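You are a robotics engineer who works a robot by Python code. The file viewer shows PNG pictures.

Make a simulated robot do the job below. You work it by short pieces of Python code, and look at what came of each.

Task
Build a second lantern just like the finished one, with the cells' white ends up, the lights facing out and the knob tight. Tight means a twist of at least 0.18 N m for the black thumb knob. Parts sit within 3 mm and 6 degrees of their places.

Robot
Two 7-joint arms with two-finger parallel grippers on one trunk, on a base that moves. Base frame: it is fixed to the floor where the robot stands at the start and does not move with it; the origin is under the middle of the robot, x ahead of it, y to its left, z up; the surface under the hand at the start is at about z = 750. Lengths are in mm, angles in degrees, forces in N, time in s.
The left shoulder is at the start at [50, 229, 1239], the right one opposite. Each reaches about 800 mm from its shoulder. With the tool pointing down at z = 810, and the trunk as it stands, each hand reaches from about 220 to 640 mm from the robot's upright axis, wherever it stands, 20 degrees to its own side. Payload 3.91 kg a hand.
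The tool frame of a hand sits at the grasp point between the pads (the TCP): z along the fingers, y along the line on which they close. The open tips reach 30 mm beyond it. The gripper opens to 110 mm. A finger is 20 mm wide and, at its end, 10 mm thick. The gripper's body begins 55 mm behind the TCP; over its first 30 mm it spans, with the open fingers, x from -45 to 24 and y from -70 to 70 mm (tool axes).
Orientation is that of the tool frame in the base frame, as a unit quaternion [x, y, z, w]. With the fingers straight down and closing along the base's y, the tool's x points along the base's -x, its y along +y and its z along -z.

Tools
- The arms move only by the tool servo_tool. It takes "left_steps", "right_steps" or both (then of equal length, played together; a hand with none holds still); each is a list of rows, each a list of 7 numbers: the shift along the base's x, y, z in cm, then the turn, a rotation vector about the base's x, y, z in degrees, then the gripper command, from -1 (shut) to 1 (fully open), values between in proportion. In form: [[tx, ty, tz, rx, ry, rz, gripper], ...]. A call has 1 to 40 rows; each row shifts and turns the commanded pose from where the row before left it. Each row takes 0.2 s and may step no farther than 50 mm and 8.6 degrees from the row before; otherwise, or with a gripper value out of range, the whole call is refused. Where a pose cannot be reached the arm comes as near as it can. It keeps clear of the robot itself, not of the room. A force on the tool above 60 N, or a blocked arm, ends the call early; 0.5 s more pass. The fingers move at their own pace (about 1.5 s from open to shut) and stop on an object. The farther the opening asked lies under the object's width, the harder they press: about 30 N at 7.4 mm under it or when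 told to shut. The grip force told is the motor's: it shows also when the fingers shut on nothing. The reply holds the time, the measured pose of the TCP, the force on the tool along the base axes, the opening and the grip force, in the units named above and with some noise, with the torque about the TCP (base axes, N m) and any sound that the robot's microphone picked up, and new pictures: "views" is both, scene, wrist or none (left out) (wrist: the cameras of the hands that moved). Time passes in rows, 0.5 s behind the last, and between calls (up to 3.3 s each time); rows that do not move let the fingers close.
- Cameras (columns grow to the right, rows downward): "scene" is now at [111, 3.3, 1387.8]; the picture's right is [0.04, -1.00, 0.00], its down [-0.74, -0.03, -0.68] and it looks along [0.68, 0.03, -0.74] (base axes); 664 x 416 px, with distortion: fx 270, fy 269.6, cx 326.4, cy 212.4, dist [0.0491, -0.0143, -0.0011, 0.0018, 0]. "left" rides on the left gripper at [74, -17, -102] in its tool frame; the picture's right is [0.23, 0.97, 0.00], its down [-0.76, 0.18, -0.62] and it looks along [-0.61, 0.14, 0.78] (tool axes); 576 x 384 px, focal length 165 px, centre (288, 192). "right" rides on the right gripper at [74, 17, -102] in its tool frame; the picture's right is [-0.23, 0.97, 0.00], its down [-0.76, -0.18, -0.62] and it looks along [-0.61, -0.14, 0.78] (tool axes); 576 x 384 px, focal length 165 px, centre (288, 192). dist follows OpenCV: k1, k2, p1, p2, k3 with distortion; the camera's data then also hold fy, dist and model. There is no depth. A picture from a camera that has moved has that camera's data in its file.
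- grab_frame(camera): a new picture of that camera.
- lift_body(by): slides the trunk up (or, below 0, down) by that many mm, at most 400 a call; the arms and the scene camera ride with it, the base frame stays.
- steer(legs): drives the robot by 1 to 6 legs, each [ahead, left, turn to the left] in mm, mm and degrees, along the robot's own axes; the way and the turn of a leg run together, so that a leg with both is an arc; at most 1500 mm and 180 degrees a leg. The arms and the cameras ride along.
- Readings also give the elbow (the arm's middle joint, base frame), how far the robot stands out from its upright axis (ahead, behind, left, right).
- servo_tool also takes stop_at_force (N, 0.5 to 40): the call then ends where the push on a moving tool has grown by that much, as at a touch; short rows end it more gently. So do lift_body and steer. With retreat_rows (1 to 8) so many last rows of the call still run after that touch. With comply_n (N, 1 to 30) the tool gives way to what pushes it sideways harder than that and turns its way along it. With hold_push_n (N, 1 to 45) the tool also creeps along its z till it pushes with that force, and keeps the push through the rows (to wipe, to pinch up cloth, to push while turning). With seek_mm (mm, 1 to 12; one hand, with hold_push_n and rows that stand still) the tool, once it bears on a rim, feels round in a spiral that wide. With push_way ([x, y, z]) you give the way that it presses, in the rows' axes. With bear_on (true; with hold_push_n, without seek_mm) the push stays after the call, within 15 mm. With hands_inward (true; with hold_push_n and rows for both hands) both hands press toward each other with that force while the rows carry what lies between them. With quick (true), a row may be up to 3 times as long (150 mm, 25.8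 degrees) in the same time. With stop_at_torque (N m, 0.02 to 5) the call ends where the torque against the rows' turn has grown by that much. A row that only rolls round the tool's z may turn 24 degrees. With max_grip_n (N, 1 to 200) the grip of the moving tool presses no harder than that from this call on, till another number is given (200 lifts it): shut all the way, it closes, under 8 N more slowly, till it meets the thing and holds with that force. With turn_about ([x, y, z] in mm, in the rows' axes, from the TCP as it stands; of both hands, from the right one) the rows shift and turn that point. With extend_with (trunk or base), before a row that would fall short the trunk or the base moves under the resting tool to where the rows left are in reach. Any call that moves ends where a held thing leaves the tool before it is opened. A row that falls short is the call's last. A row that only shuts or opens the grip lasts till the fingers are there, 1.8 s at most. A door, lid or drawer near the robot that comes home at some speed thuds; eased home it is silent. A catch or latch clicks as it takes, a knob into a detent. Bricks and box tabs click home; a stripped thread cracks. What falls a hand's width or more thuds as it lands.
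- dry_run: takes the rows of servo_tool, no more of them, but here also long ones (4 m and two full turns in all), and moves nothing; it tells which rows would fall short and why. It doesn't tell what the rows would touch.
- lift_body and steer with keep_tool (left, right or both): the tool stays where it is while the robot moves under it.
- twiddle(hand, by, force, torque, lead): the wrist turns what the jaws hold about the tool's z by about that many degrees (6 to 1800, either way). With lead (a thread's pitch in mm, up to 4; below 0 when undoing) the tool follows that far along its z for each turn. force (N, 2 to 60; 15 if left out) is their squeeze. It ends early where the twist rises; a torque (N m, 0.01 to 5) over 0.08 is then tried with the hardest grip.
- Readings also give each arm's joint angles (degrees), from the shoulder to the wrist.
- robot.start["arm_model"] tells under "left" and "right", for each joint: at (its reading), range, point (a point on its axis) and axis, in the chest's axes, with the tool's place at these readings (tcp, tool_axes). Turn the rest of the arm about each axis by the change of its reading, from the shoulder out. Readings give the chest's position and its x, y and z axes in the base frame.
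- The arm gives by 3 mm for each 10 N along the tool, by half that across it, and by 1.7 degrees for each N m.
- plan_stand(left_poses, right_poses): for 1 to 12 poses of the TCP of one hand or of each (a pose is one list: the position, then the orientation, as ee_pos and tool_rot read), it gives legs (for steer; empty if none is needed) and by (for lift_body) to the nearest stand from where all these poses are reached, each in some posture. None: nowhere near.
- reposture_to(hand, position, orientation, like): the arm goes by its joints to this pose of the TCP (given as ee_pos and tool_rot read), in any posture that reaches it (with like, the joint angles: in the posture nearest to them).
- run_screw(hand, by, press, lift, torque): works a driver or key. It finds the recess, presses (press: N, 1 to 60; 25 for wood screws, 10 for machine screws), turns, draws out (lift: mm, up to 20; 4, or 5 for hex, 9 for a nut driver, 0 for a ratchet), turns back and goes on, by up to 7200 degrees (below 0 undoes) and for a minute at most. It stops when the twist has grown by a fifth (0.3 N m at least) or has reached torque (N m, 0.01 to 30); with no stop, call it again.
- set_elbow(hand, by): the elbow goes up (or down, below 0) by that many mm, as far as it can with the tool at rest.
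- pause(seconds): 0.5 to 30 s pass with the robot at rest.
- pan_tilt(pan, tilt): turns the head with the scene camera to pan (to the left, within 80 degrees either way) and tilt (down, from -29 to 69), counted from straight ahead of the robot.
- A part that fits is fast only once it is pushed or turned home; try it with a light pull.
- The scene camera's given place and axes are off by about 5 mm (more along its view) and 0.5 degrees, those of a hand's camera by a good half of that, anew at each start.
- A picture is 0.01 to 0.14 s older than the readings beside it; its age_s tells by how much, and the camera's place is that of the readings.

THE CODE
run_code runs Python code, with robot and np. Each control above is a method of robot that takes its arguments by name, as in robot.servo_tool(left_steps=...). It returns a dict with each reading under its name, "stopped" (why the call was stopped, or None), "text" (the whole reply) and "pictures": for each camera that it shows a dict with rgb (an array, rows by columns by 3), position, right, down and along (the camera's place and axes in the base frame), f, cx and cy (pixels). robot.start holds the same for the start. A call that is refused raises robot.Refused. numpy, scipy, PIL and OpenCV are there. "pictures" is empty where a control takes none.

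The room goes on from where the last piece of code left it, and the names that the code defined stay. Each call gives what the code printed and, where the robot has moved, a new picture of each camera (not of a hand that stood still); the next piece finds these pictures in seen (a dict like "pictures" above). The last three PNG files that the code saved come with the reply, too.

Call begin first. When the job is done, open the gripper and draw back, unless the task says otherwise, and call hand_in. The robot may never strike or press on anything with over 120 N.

Request:
begin()

```text
The code runs in /workdir/runs/start0.
time_s: 0.0
left_ee_pos: [532.0, 208.0, 1030.8]
left_tool_rot: [-0.002, 1.0, 0.001, -0.001]
left_ft_force: [-1.0, 0.3, 0.0]
left_moment: [0.01, 0.01, -0.03]
left_grip_width: 110.1
left_grasp_force: 0.0
left_joint angles: [74.3, 36.5, -68.9, 83.2, 75.9, -99.8, 43.3]
left_elbow: [303.3, 398.3, 1174.8]
right_ee_pos: [490.1, -228.6, 933.7]
right_tool_rot: [0.0, 1.0, 0.0, 0.0]
right_ft_force: [-0.1, 0.3, 0.1]
right_moment: [-0.01, -0.02, 0.02]
right_grip_width: 110.0
right_grasp_force: 0.1
right_joint angles: [35.1, 21.4, -23.4, 91.2, 33.7, -115.1, 24.6]
right_elbow: [232.1, -335.9, 1010.4]
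trunk travel left (down, up): [-458.0, 44.0]
robot x, y, heading: [1.5, -2.1, 0.1]
stands out: [580.0, 295.0, 470.0, 403.0]
chest position: [0.2, 0.1, 1238.8]
chest axes: [[1.0, 0.0, 0.0], [0.0, 1.0, 0.0], [0.0, 0.0, 1.0]]
head pan, tilt: [2.3, 47.4]
at 0 s; pictures: scene, right, left
```

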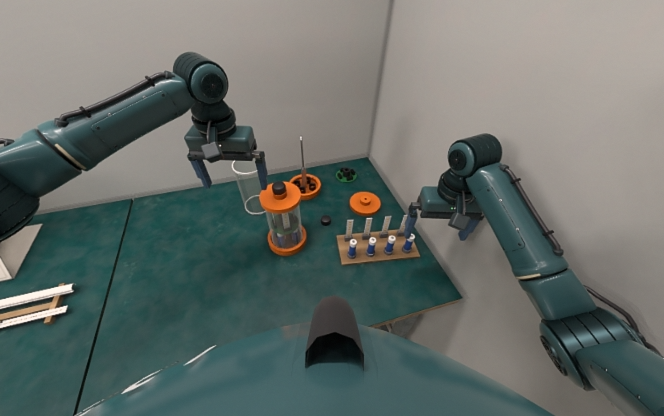

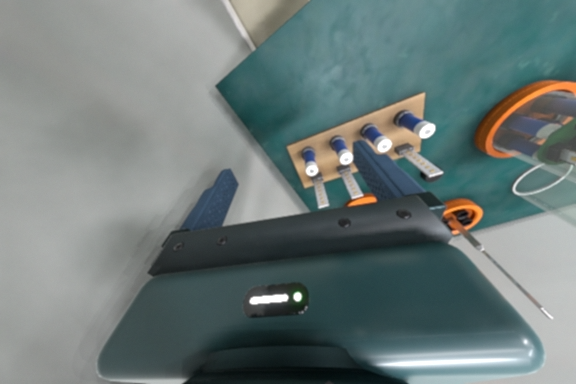

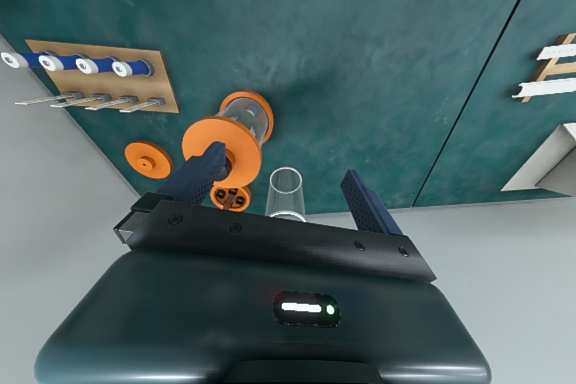

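```python
import numpy as np, cv2, json
from PIL import Image
from scipy.spatial.transform import Rotation as R
print(robot.start.keys())
for k,v in robot.start['pictures'].items():
    print(k,{a:b for a,b in v.items() if a!='rgb'})
print(robot.start['arm_model'])
def crop(p,x0,y0,x1,y1,s=4,name='c.png'):
    im=p['rgb'][y0:y1,x0:x1]
    im=cv2.resize(im,None,fx=s,fy=s,interpolation=cv2.INTER_CUBIC)
    Image.fromarray(im).save(name)
P=robot.start['pictures']
crop(P['scene'],220,120,440,280,5,'a.png')
crop(P['left'],0,20,320,230,4,'b.png')
crop(P['right'],270,60,576,330,4,'c.png')
```

```text
dict_keys(['stopped', 'text', 'time_s', 'left_ee_pos', 'left_tool_rot', 'left_ft_force', 'left_moment', 'left_grip_width', 'left_grasp_force', 'left_joint angles', 'left_elbow', 'right_ee_pos', 'right_tool_rot', 'right_ft_force', 'right_moment', 'right_grip_width', 'right_grasp_force', 'right_joint angles', 'right_elbow', 'trunk travel left (down, up)', 'robot x, y, heading', 'stands out', 'chest position', 'chest axes', 'head pan, tilt', 'pictures', 'arm_model'])
scene {'position': array([ 111. ,    3.3, 1387.8]), 'right': array([ 0.0402, -0.9992,  0.    ]), 'down': array([-0.7356, -0.0296, -0.6767]), 'along': array([ 0.6762,  0.0272, -0.7362]), 'f': 270.0, 'cx': 326.4, 'cy': 212.4, 'fy': 269.6, 'dist': array([ 0.0491, -0.0143, -0.0011,  0.0018,  0.    ]), 'model': 'radial', 'age_s': 0.048}
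right {'position': array([ 416.1, -211. , 1035.4]), 'right': array([0.2275, 0.9738, 0.    ]), 'down': array([ 0.7621, -0.178 ,  0.6224]), 'along': array([ 0.6061, -0.1416, -0.7827]), 'f': 165.4, 'cx': 288.0, 'cy': 192.0, 'age_s': 0.022}
left {'position': array([ 457.4,  189.6, 1132.7]), 'right': array([-2.277e-01,  9.737e-01,  5.000e-04]), 'down': array([0.7619, 0.1778, 0.6228]), 'along': array([ 0.6063,  0.1422, -0.7824]), 'f': 165.4, 'cx': 288.0, 'cy': 192.0, 'age_s': 0.034}
{'left': {'at': [74.25, 36.47, -68.86, 83.21, 75.92, -99.76, 43.28], 'range': [[-66.0, 170.0], [-23.0, 147.0], [-147.0, 147.0], [2.0, 144.0], [-164.0, 164.0], [-115.0, 115.0], [-172.0, 172.0]], 'point': [[50.0, 164.6, 0.0], [50.0, 229.0, 0.0], [122.0, 284.3, -20.3], [302.6, 398.3, -63.7], [385.4, 347.1, -52.3], [532.0, 209.5, -17.7], [532.0, 209.5, -72.7]], 'axis': [[0.0, -1.0, 0.0], [0.2714, 0.0, 0.9625], [-0.774, -0.5944, 0.2183], [-0.0469, -0.29, -0.9559], [-0.7186, 0.6745, -0.1694], [-0.6844, -0.7291, 0.0002], [0.0002, 0.0, 1.0]], 'slides': [False, False, False, False, False, False, False], 'tcp': [532.0, 209.5, -207.7], 'tool_axes': [[-1.0, -0.0016, 0.0002], [-0.0016, 1.0, 0.0], [-0.0002, 0.0, -1.0]]}, 'right': {'at': [35.05, 21.42, -23.36, 91.17, 33.68, -115.1, 24.57], 'range': [[-66.0, 170.0], [-23.0, 147.0], [-147.0, 147.0], [2.0, 144.0], [-164.0, 164.0], [-115.0, 115.0], [-172.0, 172.0]], 'point': [[50.0, -164.6, 0.0], [50.0, -229.0, 0.0], [99.7, -263.0, -70.9], [232.4, -334.8, -228.1], [322.5, -305.8, -202.4], [490.5, -229.0, -115.9], [490.5, -229.0, -170.9]], 'axis': [[0.0, -1.0, 0.0], [-0.8186, 0.0, -0.5743], [0.5346, -0.3652, -0.7621], [0.1321, -0.8546, 0.5022], [0.8236, 0.3765, 0.4241], [0.4158, -0.9095, 0.0], [0.0, 0.0, -1.0]], 'slides': [False, False, False, False, False, False, False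], 'tcp': [490.5, -229.0, -305.9], 'tool_axes': [[-1.0, 0.0, 0.0], [0.0, 1.0, 0.0], [0.0, 0.0, -1.0]]}}
at 0 s; pictures: a.png, b.png, c.png
```

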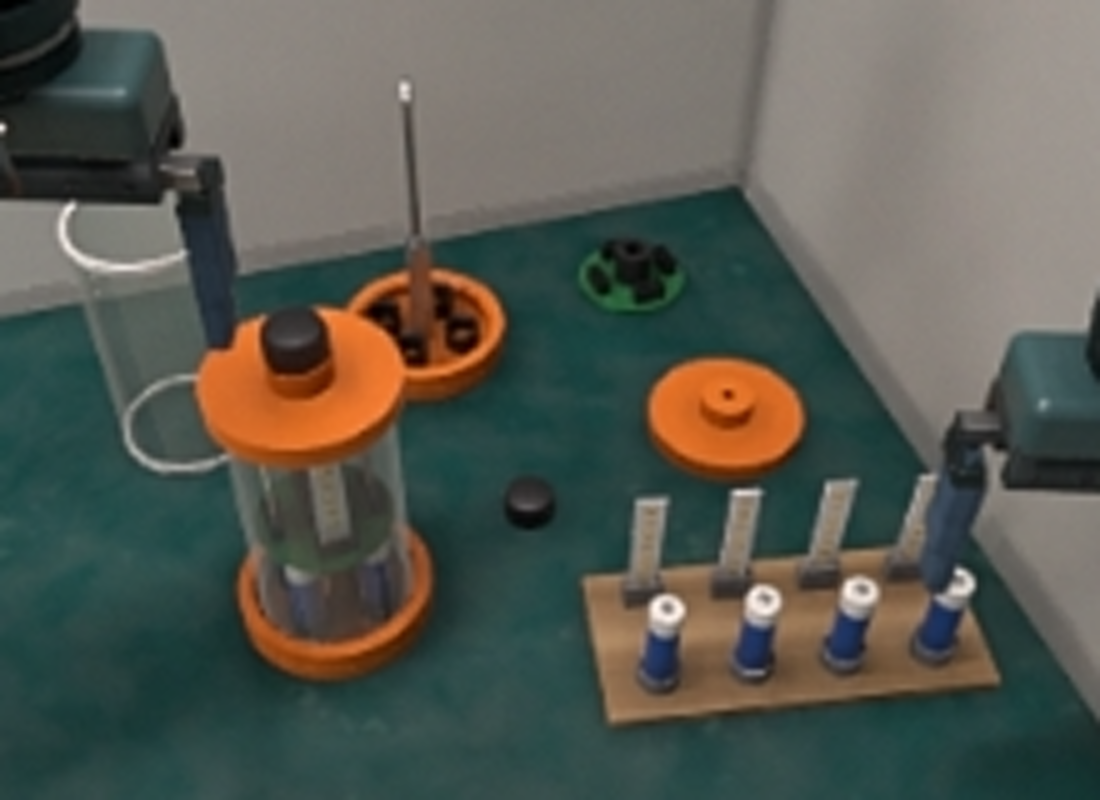

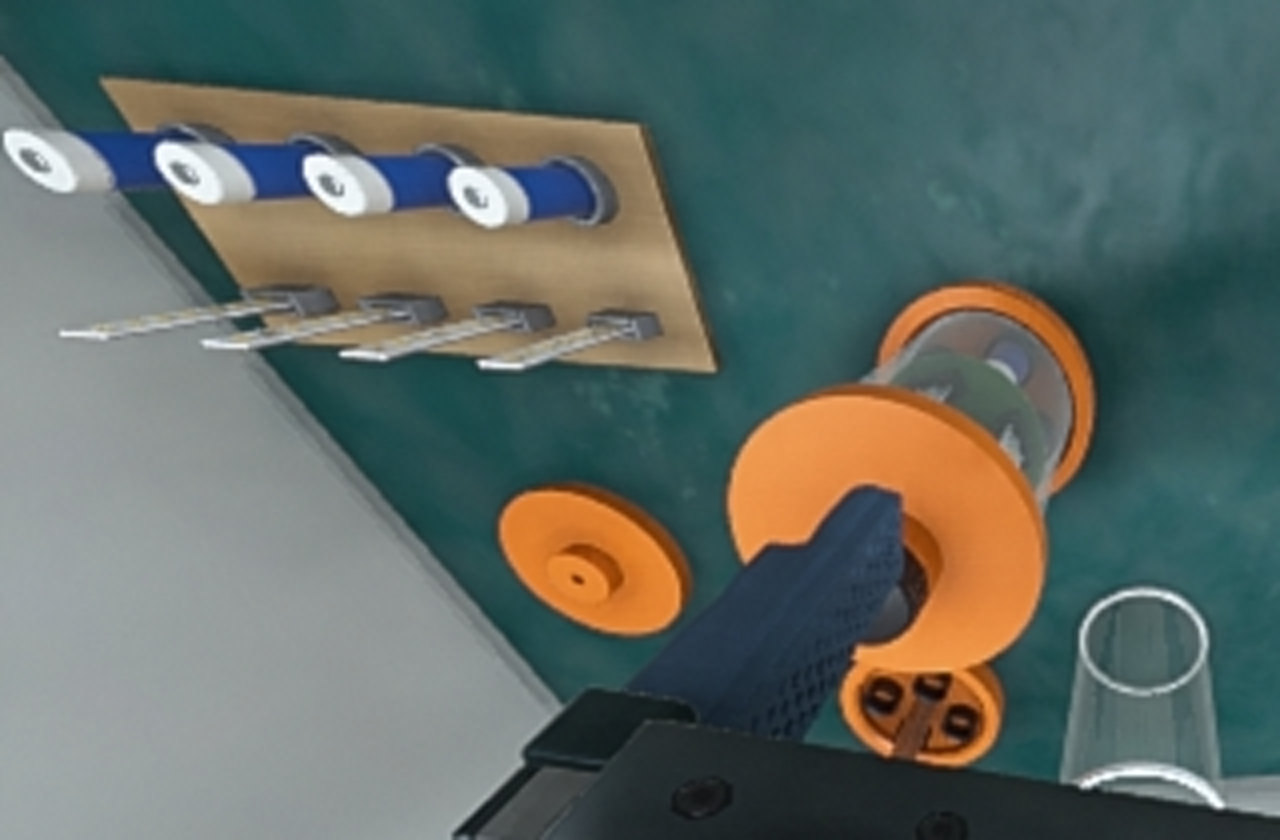

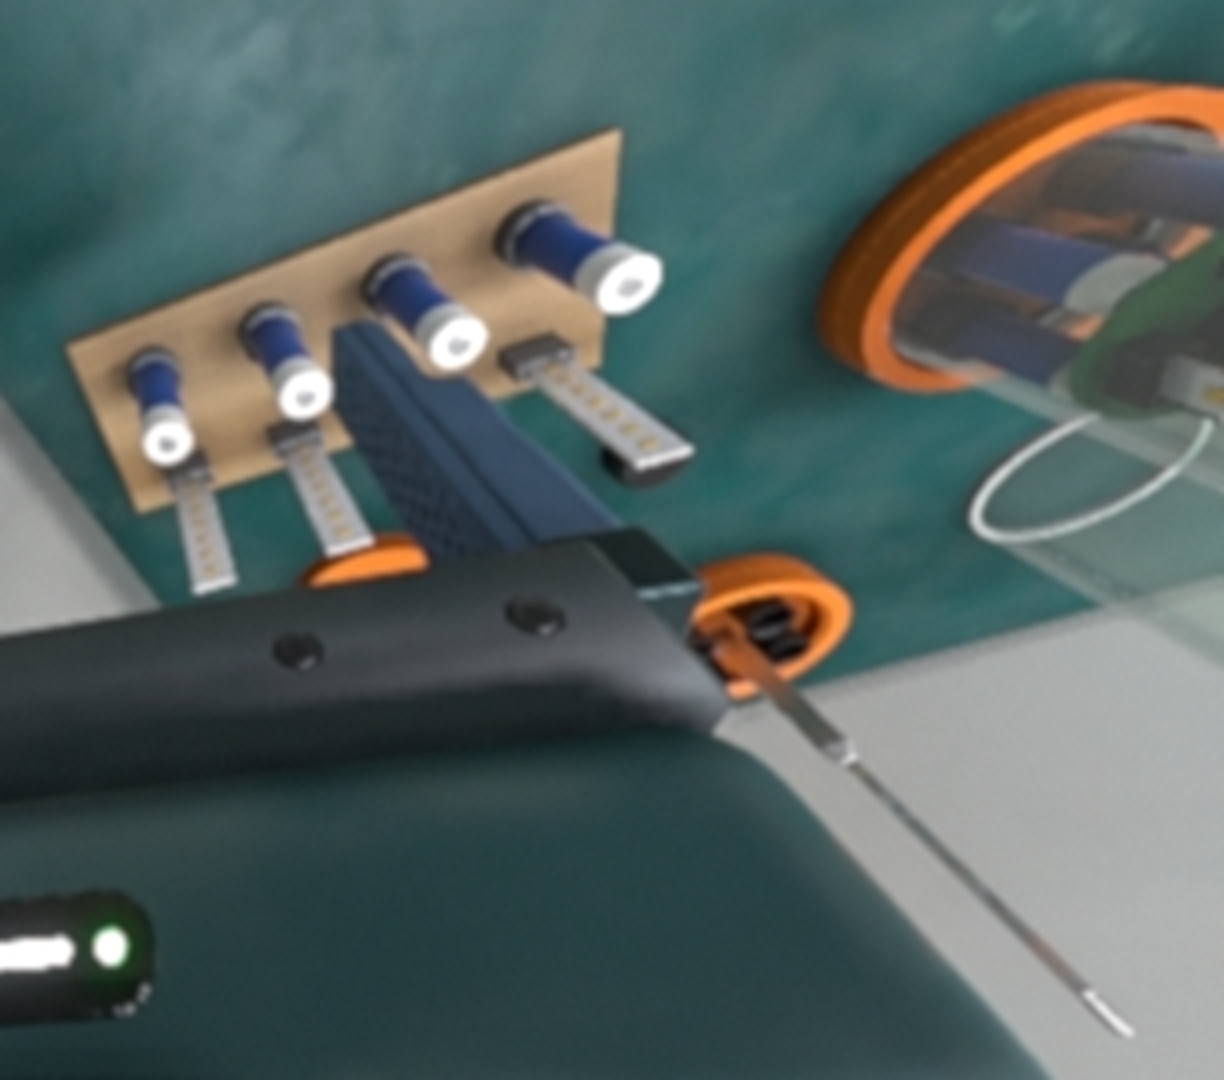

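```python
def ray(p,u,v):
    if 'dist' in p:
        K=np.array([[p['f'],0,p['cx']],[0,p.get('fy',p['f']),p['cy']],[0,0,1]])
        x,y=cv2.undistortPoints(np.array([[[u,v]]],float),K,np.array(p['dist']))[0,0]
    else:
        x=(u-p['cx'])/p['f']; y=(v-p['cy'])/p['f']
    d=x*np.array(p['right'])+y*np.array(p['down'])+np.array(p['along'])
    return np.array(p['position'],float),d/np.linalg.norm(d)
def onz(p,u,v,z):
    o,d=ray(p,u,v); return o+d*(z-o[2])/d[2]
def proj(p,X):
    X=np.atleast_2d(np.array(X,float))-p['position']
    x=X@p['right']/(X@p['along']); y=X@p['down']/(X@p['along'])
    if 'dist' in p:
        k1,k2,p1,p2,k3=p['dist']; r2=x*x+y*y; g=1+k1*r2+k2*r2**2+k3*r2**3
        x,y=x*g+2*p1*x*y+p2*(r2+2*x*x), y*g+p1*(r2+2*y*y)+2*p2*x*y
    return np.stack([p['f']*x+p['cx'],p.get('fy',p['f'])*y+p['cy']],-1)
def tri(obs):
    A=np.zeros((3,3));b=np.zeros(3);rs=[]
    for p,u,v in obs:
        o,d=ray(p,u,v);M=np.eye(3)-np.outer(d,d);A+=M;b+=M@o;rs.append((o,M))
    X=np.linalg.solve(A,b)
    return X,[round(float(np.linalg.norm(M@(X-o))),1) for o,M in rs]
np.set_printoptions(precision=2,suppress=True,linewidth=150)
S,L,Rr=P['scene'],P['left'],P['right']
s=lambda u,v:(S,220+u/5,120+v/5)
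l=lambda u,v:(L,u/4,20+v/4)
r=lambda u,v:(Rr,270+u/4,60+v/4)
print('cell1',tri([s(666,608),l(477,195),r(628,287)]))
print('cell2',tri([s(764,599),l(331,183),r(458,345)]))
print('cell3',tri([s(860,590),l(183,172),r(305,398)]))
print('cell4',tri([s(958,580),l(35,161),r(167,443)]))
print('strip1',tri([s(652,499),l(503,365),r(665,458)]))
print('strip2',tri([s(746,491),l(362,355),]))
print('rodtop',tri([s(405,82),r(1130,1032)]))
print('cap hole',tri([s(728,395),l(577,579)]))
print('rack corner',tri([s(610,722),l(643,125),r(622,128)]))
print('rack corner',tri([s(998,682),l(101,77),r(68,347)]))
print('rack corner',tri([s(584,578),l(716,371),]))
for n,u,v,z in [('knob',529,495,765),('board',632,280,755),('base',427,325,770),('tube',185,422,750),('finished',335,600,765),('corner',742,188,750)]:
    print(n,onz(*s(u,v),z))
print(onz(S,462,298,750),onz(S,370,327,750),onz(S,130,199,750))
```

```text
cell1 (array([526.13, -52.23, 824.14]), [4.2, 2.2, 2.9])
cell2 (array([ 533.94, -102.86,  824.78]), [4.1, 1.9, 2.9])
cell3 (array([ 541.98, -153.07,  825.43]), [4.2, 1.7, 3.1])
cell4 (array([ 549.8 , -203.38,  825.9 ]), [3.7, 0.8, 3.2])
strip1 (array([578.01, -43.58, 849.5 ]), [3.6, 1.8, 2.4])
strip2 (array([581.93, -89.53, 857.2 ]), [0.2, 0.2])
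rodtop (array([799.01, 104.73, 959.58]), [0.5, 0.5])
cap hole (array([721.33, -95.19, 789.74]), [0.9, 0.9])
rack corner (array([496.48, -24.75, 760.86]), [3.2, 1.4, 2.3])
rack corner (array([ 530.04, -235.93,  763.91]), [4.0, 0.9, 3.4])
rack corner (array([589.27,  -7.29, 769.06]), [0.3, 0.3])
knob [655.48  27.04 765.  ]
board [874.57 -38.55 755.  ]
base [803.1  103.16 770.  ]
tube [723.32 256.58 750.  ]
finished [571.13 134.69 765.  ]
corner [ 995.73 -126.    750.  ]
[ 424.51 -316.5   750.  ] [343.64 -87.13 750.  ] [730.1  676.69 750.  ]
at 0 s; pictures: none, as the robot has not moved
```

```python
def save(p,name,s=1):
    im=p['rgb']
    if s!=1: im=cv2.resize(im,None,fx=s,fy=s,interpolation=cv2.INTER_CUBIC)
    Image.fromarray(im).save(name)
r1=robot.pan_tilt(pan=-60,tilt=65); save(r1['pictures']['scene'],'a.png',1.5)
r2=robot.pan_tilt(pan=65,tilt=60); save(r2['pictures']['scene'],'b.png',1.5)
r3=robot.pan_tilt(pan=0,tilt=45)
print(r3['text'])
down=[0,1,0,0]
print(robot.plan_stand(right_poses=[[800,104,820]+down,[800,104,1020]+down,[875,-39,790]+down]))
print(robot.plan_stand(left_poses=[[800,104,820]+down,[800,104,1020]+down,[723,256,900]+down]))
```

```text
time_s: 5.9
left_ee_pos: [532.0, 208.0, 1030.8]
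left_tool_rot: [-0.002, 1.0, 0.001, -0.001]
left_ft_force: [-0.3, 0.5, 0.1]
left_moment: [0.03, -0.03, 0.02]
left_grip_width: 110.1
left_grasp_force: 0.0
left_joint angles: [74.3, 36.5, -68.9, 83.2, 75.9, -99.8, 43.3]
left_elbow: [303.3, 398.3, 1174.8]
right_ee_pos: [490.1, -228.6, 933.7]
right_tool_rot: [0.0, 1.0, 0.0, 0.0]
right_ft_force: [0.0, 0.5, 0.4]
right_moment: [-0.01, -0.04, 0.01]
right_grip_width: 110.0
right_grasp_force: 0.0
right_joint angles: [35.1, 21.4, -23.4, 91.2, 33.7, -115.1, 24.6]
right_elbow: [232.1, -335.9, 1010.4]
trunk travel left (down, up): [-458.0, 44.0]
robot x, y, heading: [1.5, -2.1, 0.1]
stands out: [580.0, 295.0, 470.0, 403.0]
chest position: [0.2, 0.1, 1238.8]
chest axes: [[1.0, 0.0, 0.0], [0.0, 1.0, 0.0], [0.0, 0.0, 1.0]]
head pan, tilt: [0.1, 45.0]
{'stopped': None, 'text': 'legs: [[75.0, -75.0, 0.0], [0.0, 0.0, 90.0]]\nby: -200.0', 'legs': [[75.0, -75.0, 0.0], [0.0, 0.0, 90.0]], 'by': -200.0, 'pictures': {}}
{'stopped': None, 'text': 'legs: [[75.0, 0.0, 0.0], [0.0, 0.0, -60.0]]\nby: -200.0', 'legs': [[75.0, 0.0, 0.0], [0.0, 0.0, -60.0]], 'by': -200.0, 'pictures': {}}
at 6 s; pictures: scene, a.png, b.png
```

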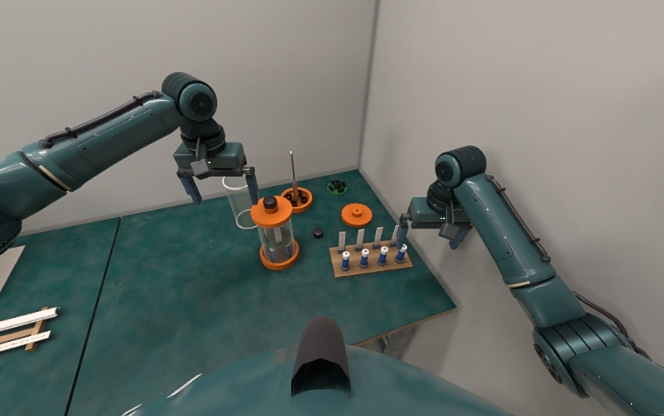

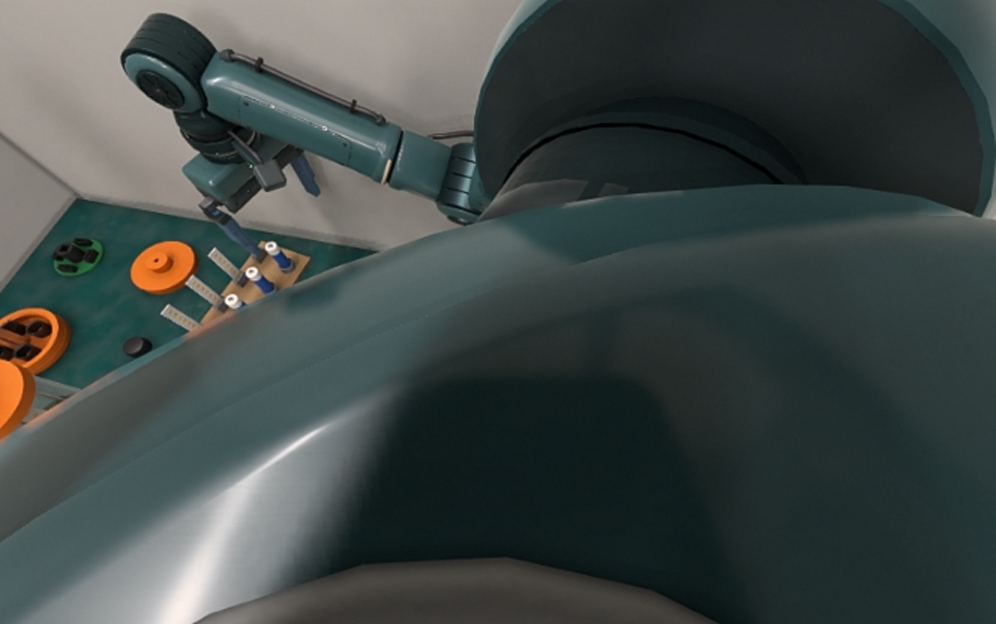

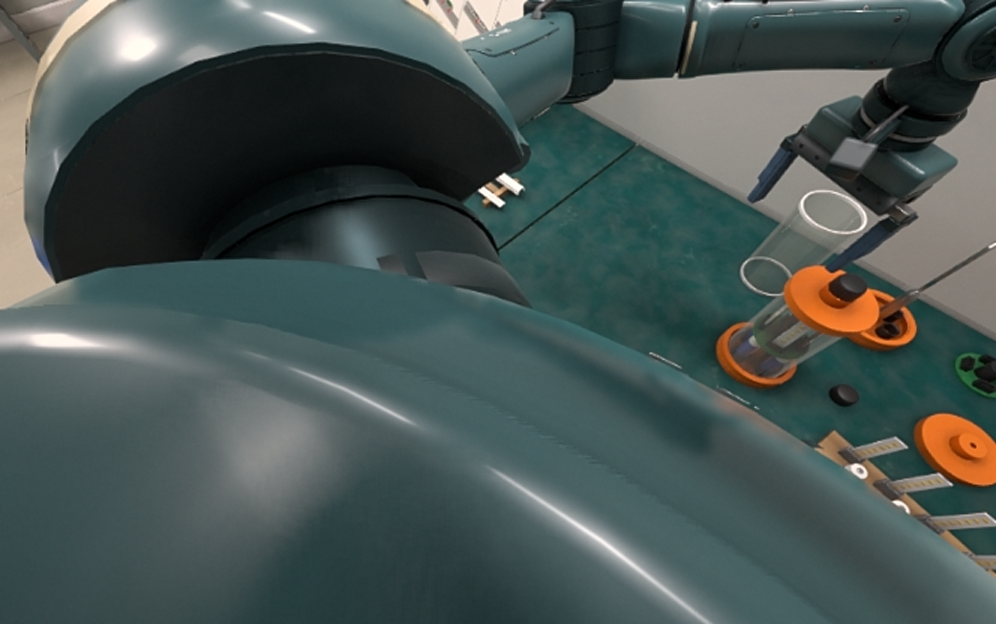

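```python
ST={'last':r3}
GR={'left':1.0,'right':1.0}
def upd(r):
    if 'left_ee_pos' in r: ST['last']=r
    return r
def pose(h):
    r=ST['last']; return np.array(r[h+'_ee_pos'],float),R.from_quat(r[h+'_tool_rot'])
def Rd(yaw=0,tilt=0,tdir=None):
    # tool down, turned by yaw about base z; tilt>0 points the fingers forward (along direction tdir)
    q=R.from_euler('z',yaw,degrees=True)*R.from_quat([0,1,0,0])
    if tilt:
        a=np.radians(yaw if tdir is None else tdir)
        q=R.from_rotvec(np.radians(tilt)*np.array([np.sin(a),-np.cos(a),0]))*q
    return q
def g_of(w): return float(np.clip(w/55-1,-1,1))
def mkrows(h,wps,g=None,step=30,rstep=7,start=None):
    p,q=pose(h) if start is None else start
    g=GR[h] if g is None else g
    rows=[]
    for wp in wps:
        p1=p if wp[0] is None else np.array(wp[0],float); q1=q if wp[1] is None else wp[1]
        dp=p1-p; rv=np.degrees((q1*q.inv()).as_rotvec())
        n=int(max(1,np.ceil(np.linalg.norm(dp)/step),np.ceil(np.linalg.norm(rv)/rstep)))
        rows+= [list(dp/n/10)+list(rv/n)+[g]]*n
        p,q=p1,q1
    return [[float(x) for x in r] for r in rows]
def brief(r,h):
    q=R.from_quat(r[h+'_tool_rot']).as_matrix()
    print(h,'t',r['time_s'],'pos',r[h+'_ee_pos'],'z',np.round(q[:,2],3).tolist(),'yaw %.1f'%np.degrees(np.arctan2(-q[0,1],q[1,1])),'F',r[h+'_ft_force'],'M',r[h+'_moment'],'w',r[h+'_grip_width'],'gf',r[h+'_grasp_force'],'stop',r['stopped'])
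    ex=[l for l in r['text'].split('\n') if not any(l.startswith(k) for k in ['time_s','left_','right_','trunk travel','robot x','stands out','chest ','head pan'])]
    if ex: print('   ',ex)
def joints(h): print(h,ST['last'][h+'_joint angles'],'elbow',ST['last'][h+'_elbow'])
def go(h,*wps,g=None,step=30,rstep=7,hold=0,quiet=False,**kw):
    rows=mkrows(h,wps,g,step,rstep)
    if g is not None: GR[h]=g
    rows+=[[0,0,0,0,0,0,GR[h]]]*hold
    for i in range(0,len(rows),40):
        r=upd(robot.servo_tool(**{h+'_steps':rows[i:i+40]},**kw))
        if r['stopped']: break
    if not quiet: brief(r,h)
    return r
def dry(h,*wps):
    rows=mkrows(h,wps,None,200,45)
    print(robot.dry_run(**{h+'_steps':rows})['text'])
dry('left',([500,330,1040],Rd(-90)),([500,330,1040],Rd(-150)))
dry('left',([480,330,1040],Rd(90)),([480,330,1040],Rd(150)))
```

```text
every row is in reach
left hand would fall short: row 4 (row 4: joint 6, 7 at its end (1 is at the shoulder); short by 1.0 mm and 6.0 degrees; another posture of the arm reaches the last pose; with extend_with the robot looks for a place from which the rows are in reach)
at 6 s; pictures: scene
```

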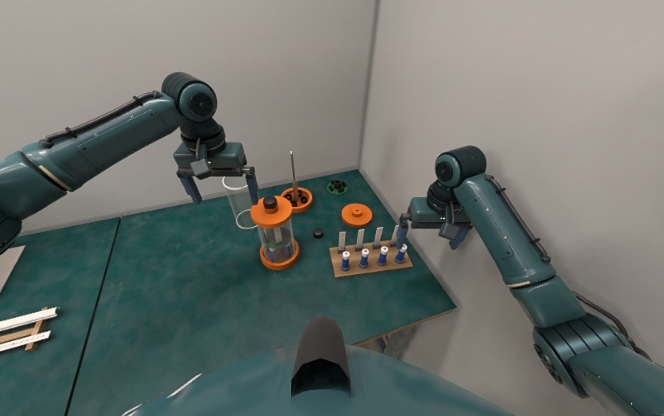

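```python
V={}
r=go('left',([490,330,1040],Rd(0)),views='wrist'); V['L1']=r['pictures']['left']
r=go('left',([490,330,1040],Rd(-70)),views='wrist'); V['L2']=r['pictures']['left']; save(V['L2'],'a.png',2)
r=go('left',([470,330,1040],Rd(-150)),views='wrist'); V['L3']=r['pictures']['left']; save(V['L3'],'b.png',2)
joints('left')
```

```text
left t 7.4 pos [489.8, 331.4, 1040.1] z [-0.002, -0.0, -1.0] yaw 0.2 F [-0.3, -0.2, 0.1] M [0.0, -0.01, 0.0] w 110.1 gf 0.1 stop None
    ["left joints allow a turn about the tool's z of: [200.0, -140.0]"]
left t 9.9 pos [490.1, 331.4, 1040.3] z [-0.005, -0.004, -1.0] yaw -70.2 F [0.6, 0.2, 0.2] M [-0.01, -0.01, -0.02] w 110.1 gf 0.0 stop None
    ["left joints allow a turn about the tool's z of: [130.0, -210.0]"]
left t 12.8 pos [470.2, 328.9, 1039.8] z [-0.002, -0.007, -1.0] yaw -150.1 F [0.0, 0.0, 0.3] M [0.0, -0.01, -0.03] w 110.1 gf 0.1 stop None
    ["left joints allow a turn about the tool's z of: [50.0, -290.0]"]
left [72.4, 59.8, -68.4, 97.5, 82.4, -97.3, -114.5] elbow [217.7, 487.4, 1193.5]
at 13 s; pictures: scene, left, a.png, b.png
```

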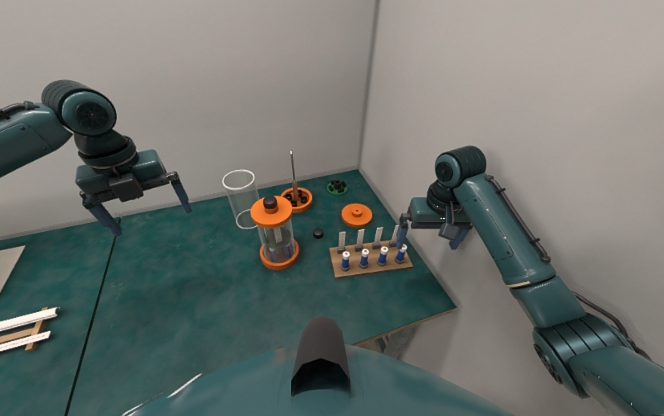

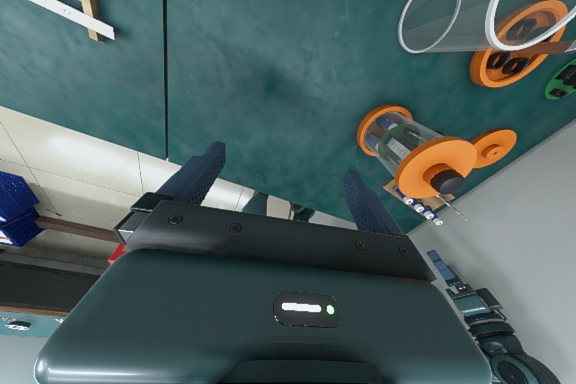

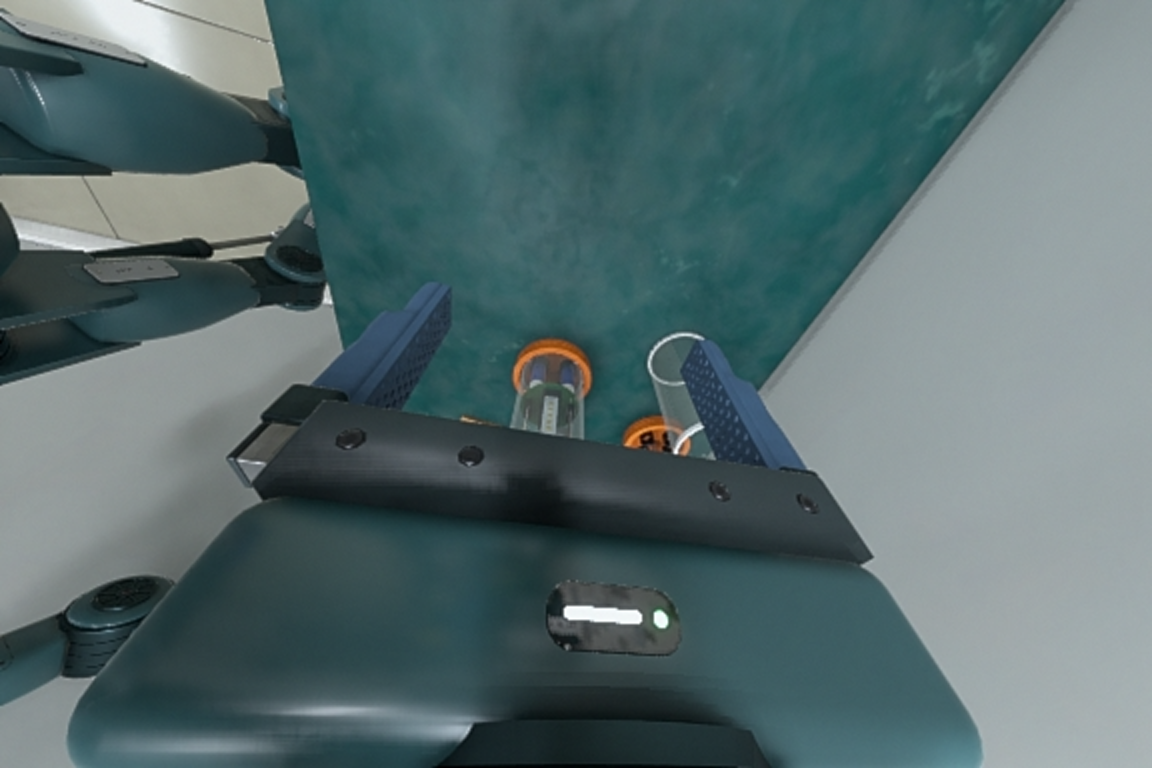

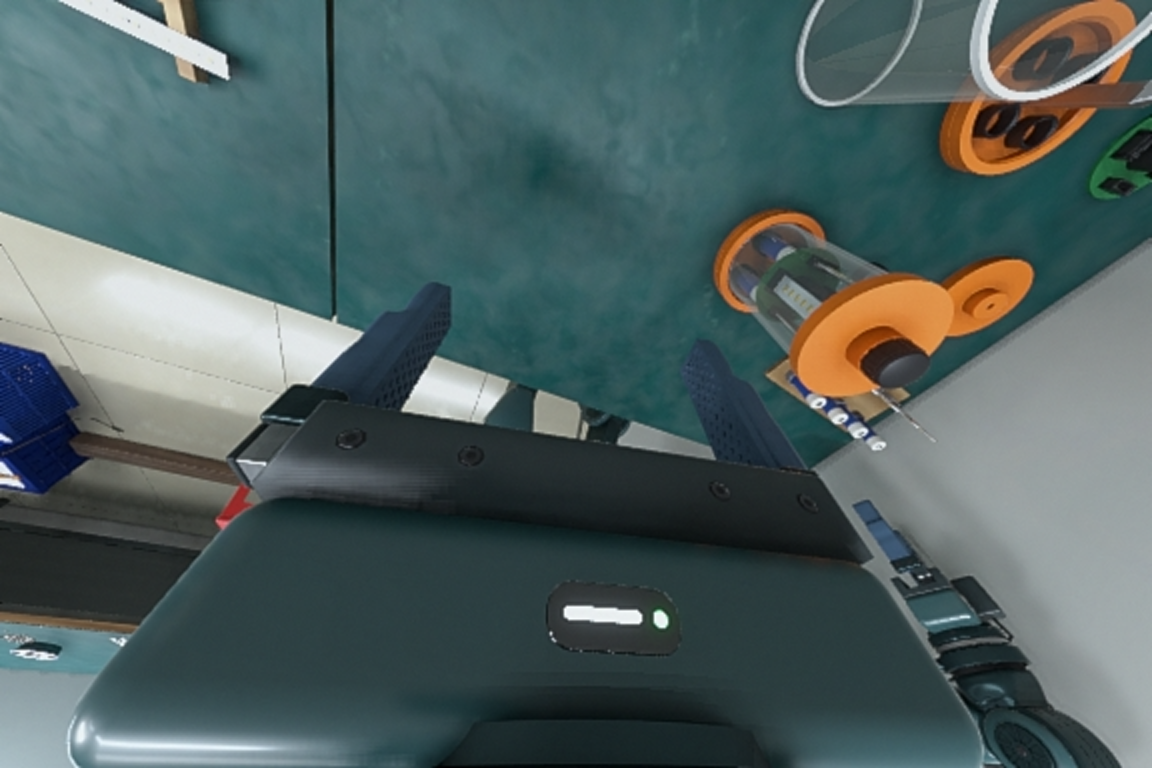

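```python
dry('left',([400,420,1040],Rd(-100)),([300,450,1060],Rd(-100,25)))
r=go('left',([400,420,1040],Rd(-100)),([300,450,1060],Rd(-100,25)),views='wrist'); V['L4']=r['pictures']['left']; save(V['L4'],'a.png',2)
joints('left')
print(r['text'])
```

```text
every row is in reach
left t 15.7 pos [299.4, 449.5, 1059.6] z [-0.075, -0.419, -0.905] yaw -100.2 F [0.0, -0.2, -0.8] M [-0.01, 0.04, -0.01] w 110.1 gf 0.1 stop None
    ["left joints allow a turn about the tool's z of: [70.0, -270.0]"]
left [64.8, 101.3, -69.8, 105.9, 118.4, -87.0, -96.9] elbow [13.3, 535.9, 1260.4]
time_s: 15.7
left_ee_pos: [299.4, 449.5, 1059.6]
left_tool_rot: [0.749, 0.626, -0.167, 0.14]
left_ft_force: [0.0, -0.2, -0.8]
left_moment: [-0.01, 0.04, -0.01]
left_grip_width: 110.1
left_grasp_force: 0.1
left_joint angles: [64.8, 101.3, -69.8, 105.9, 118.4, -87.0, -96.9]
left_elbow: [13.3, 535.9, 1260.4]
right_ee_pos: [490.2, -228.7, 933.6]
right_tool_rot: [0.0, 1.0, 0.0, 0.0]
right_ft_force: [-0.3, -0.5, 0.0]
right_moment: [-0.02, 0.01, -0.02]
right_grip_width: 110.0
right_grasp_force: 0.1
right_joint angles: [35.3, 21.4, -23.3, 91.4, 33.8, -115.5, 24.6]
right_elbow: [233.6, -334.2, 1007.9]
left joints allow a turn about the tool's z of: [70.0, -270.0]
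trunk travel left (down, up): [-458.0, 44.0]
robot x, y, heading: [1.5, -2.1, 0.1]
stands out: [536.0, 295.0, 594.0, 403.0]
chest position: [-0.2, 0.6, 1236.3]
chest axes: [[1.0, -0.0001, -0.0002], [0.0001, 1.0, 0.0], [0.0002, 0.0, 1.0]]
head pan, tilt: [0.1, 45.0]
at 16 s; pictures: scene, left, a.png
```

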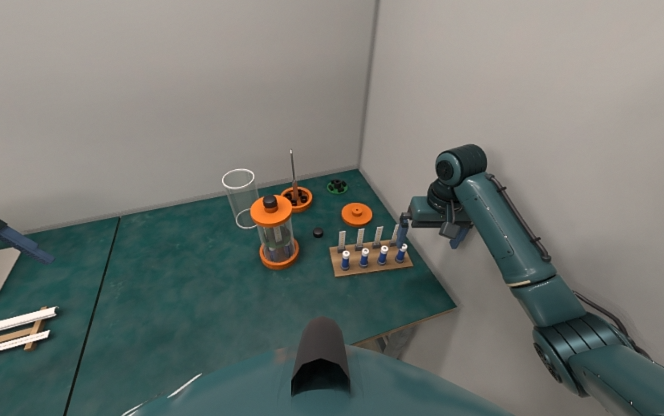

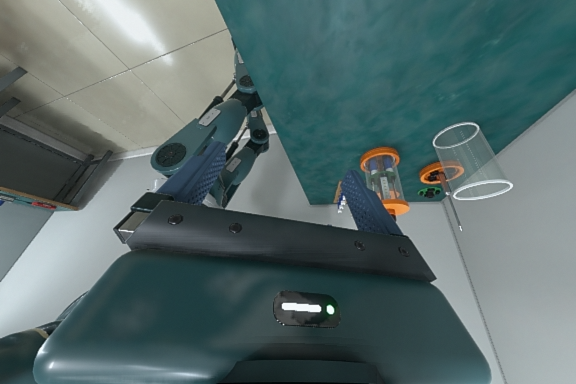

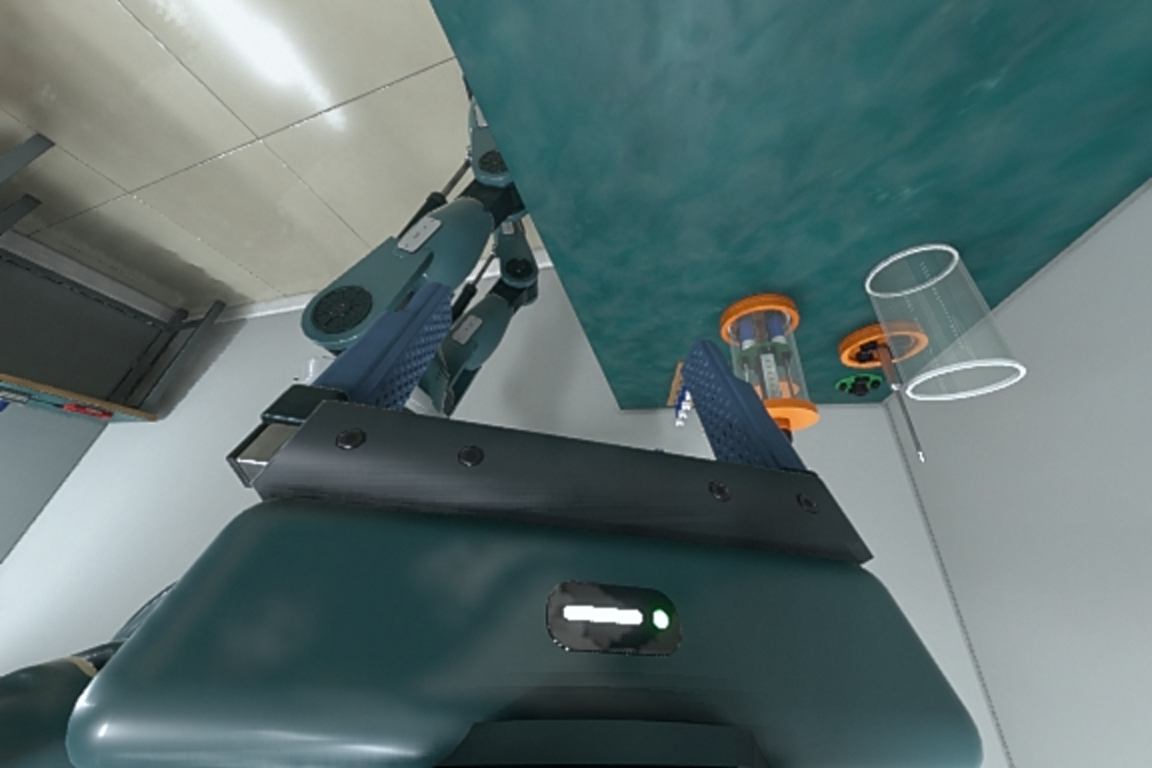

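```python
dry('left',([290,420,1060],Rd(-110,60)))
r=go('left',([290,420,1060],Rd(-110,60)),views='wrist'); V['L5']=r['pictures']['left']; save(V['L5'],'a.png',2)
joints('left')
print(r['stands out'])
p=V['L5'];print(p['position'],p['along'])
```

```text
every row is in reach
left t 17.2 pos [288.4, 420.9, 1061.3] z [-0.294, -0.812, -0.504] yaw -109.9 F [0.1, 0.1, 0.7] M [0.01, -0.02, 0.0] w 110.1 gf 0.1 stop None
    ["left joints allow a turn about the tool's z of: [50.0, -280.0]"]
left [60.4, 92.5, -76.0, 89.5, 145.5, -101.0, -115.4] elbow [59.2, 539.9, 1238.6]
[536.0, 295.0, 625.0, 403.0]
[ 316.6  542.7 1049.5] [-0.2  -0.97  0.13]
at 17 s; pictures: scene, left, a.png
```

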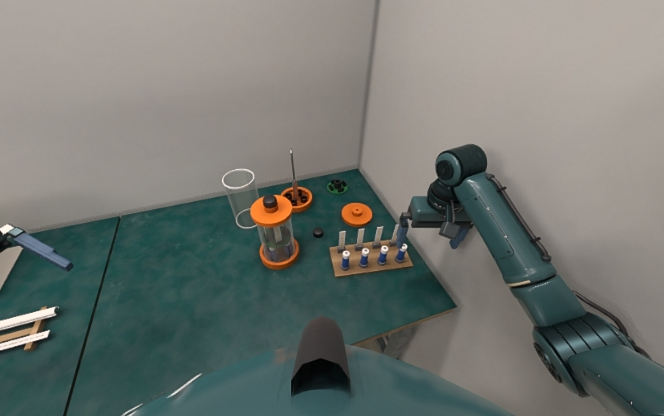

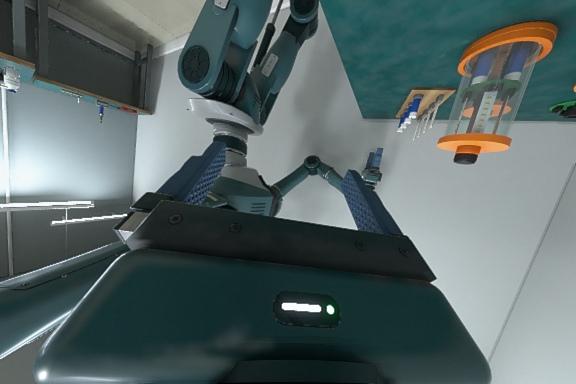

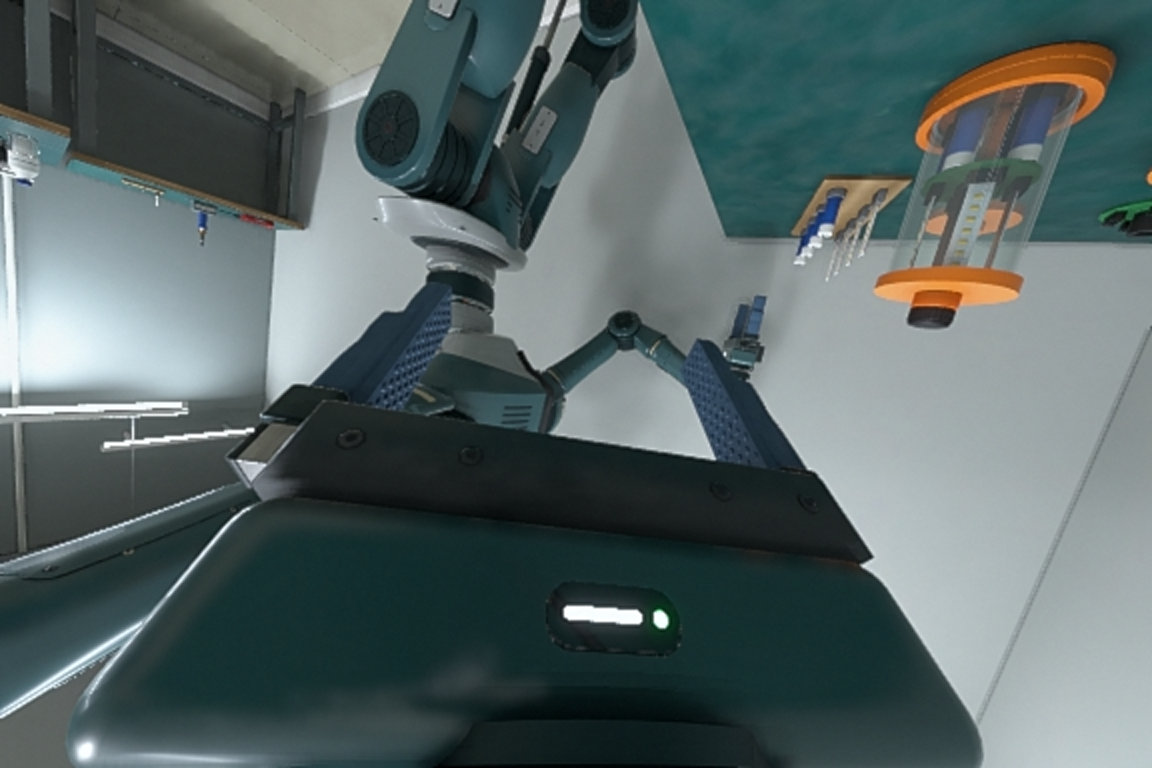

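```python
def ony(p,u,v,y):
    o,d=ray(p,u,v); return o+d*(y-o[1])/d[1]
p=V['L5']
for n,u,v,y in [('belt front',526,262,0),('belt back',378,205,60),('chest',548,385,0),('thigh r',578,150,-110),('thigh l',505,130,110),('hip l',390,128,180),('waist',494,300,0)]:
    print(n,ony(p,u/2,v/2,y))
S2=seen['scene']
for u,v in [(456,307),(355,342),(359,169),(119,216),(0,238)]: print(onz(S2,u,v,750))
p=V['L4']
for u,v in [(431,0),(620,408),(883,402),(1152,180)]: print('L4',onz(p,u/2,v/2,750))
print(tri([(S2,456,307),(V['L4'],310,204),(V['L5'],726/2,236/2)]))
print(tri([(S2,359,169),(V['L4'],883/2,201)]))
crop(V['L5'],420,10,576,180,6,'a.png')
```

```text
belt front [ 77.07   0.   939.02]
belt back [-171.54   60.    898.11]
chest [ 155.7     0.   1135.74]
thigh r [  94.24 -110.    697.49]
thigh l [ 64.51 110.   798.88]
hip l [-45.45 180.   846.32]
waist [  30.13    0.   1010.97]
[ 424.69 -315.84  750.  ]
[340.28 -63.22 750.  ]
[ 997.03 -127.46  750.  ]
[733.66 673.28 750.  ]
[641.44 967.65 750.  ]
L4 [155.15 460.58 750.  ]
L4 [ 414.74 -293.88  750.  ]
L4 [ 984.74 -107.73  750.  ]
L4 [825.22 380.63 750.  ]
(array([ 420.79, -316.34,  744.85]), [5.8, 5.3, 2.3])
(array([1008.69, -129.65,  739.19]), [2.0, 2.0])
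at 17 s; pictures: a.png
```

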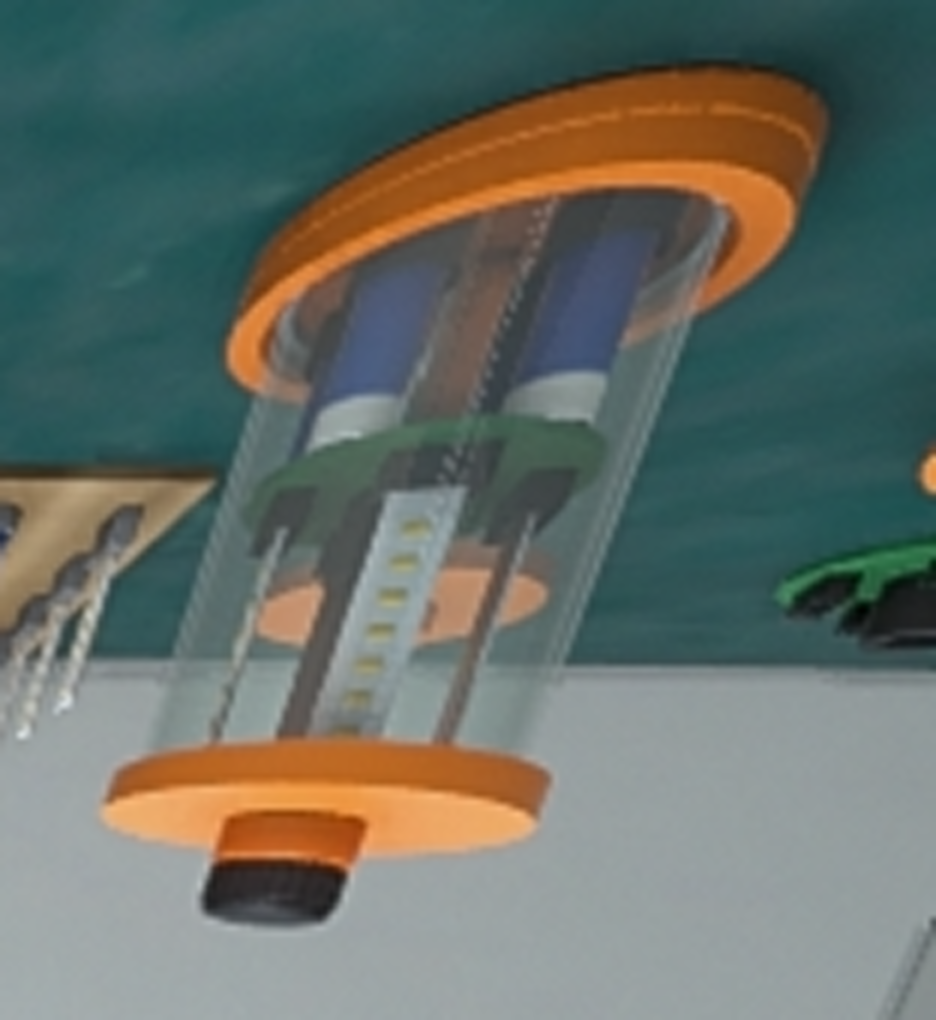

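```python
TH=18.6
nv=np.array([np.cos(np.radians(TH)),np.sin(np.radians(TH)),0]); tv=np.array([-nv[1],nv[0],0]); zv=np.array([0,0,1.])
def T(n,t,z): return n*nv+t*tv+z*zv
def NT(X): X=np.array(X,float); return np.round(np.stack([X@nv,X@tv,X@zv],-1),1)
r=go('left',([330,420,1060],Rd(-70,20)),([400,330,1060],Rd(-10,10)))
joints('left')
d=T(0,120,0)
r=upd(robot.steer(legs=[[float(d[0]),float(d[1]),0]]))
print(r['text'])
print(NT(r['right_elbow']),NT(r['right_ee_pos']))
```

```text
left t 21.0 pos [403.9, 329.7, 1058.9] z [0.166, -0.028, -0.986] yaw -9.9 F [0.6, -0.2, -0.4] M [-0.01, -0.01, -0.02] w 110.1 gf 0.1 stop None
    ["left joints allow a turn about the tool's z of: [200.0, -140.0]"]
left [64.0, 75.3, -60.1, 120.5, 81.4, -89.1, 33.1] elbow [141.0, 521.8, 1210.4]
time_s: 22.9
left_ee_pos: [363.8, 441.5, 1059.1]
left_tool_rot: [0.088, 0.993, -0.007, 0.084]
left_ft_force: [0.5, -0.1, -0.3]
left_moment: [0.0, 0.02, -0.02]
left_grip_width: 110.1
left_grasp_force: 0.0
left_joint angles: [64.0, 75.4, -60.1, 120.5, 81.5, -88.9, 32.8]
left_elbow: [101.7, 637.2, 1208.2]
right_ee_pos: [452.6, -117.1, 932.1]
right_tool_rot: [0.0, 1.0, 0.0, 0.0]
right_ft_force: [0.8, -0.2, -0.5]
right_moment: [0.0, 0.02, 0.01]
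right_grip_width: 110.0
right_grasp_force: 0.1
right_joint angles: [34.7, 21.4, -23.5, 90.9, 33.5, -114.5, 24.4]
right_elbow: [194.7, -223.3, 1011.6]
trunk travel left (down, up): [-462.0, 41.0]
robot x, y, heading: [-34.0, 109.6, 0.1]
stands out: [536.0, 295.0, 592.0, 402.0]
chest position: [-38.0, 112.2, 1242.2]
chest axes: [[1.0, 0.0001, 0.0], [-0.0001, 1.0, -0.0003], [0.0, 0.0003, 1.0]]
head pan, tilt: [0.1, 45.0]
[ 113.3 -273.7 1011.6] [ 391.6 -255.3  932.1]
at 23 s; pictures: scene, right, left
```

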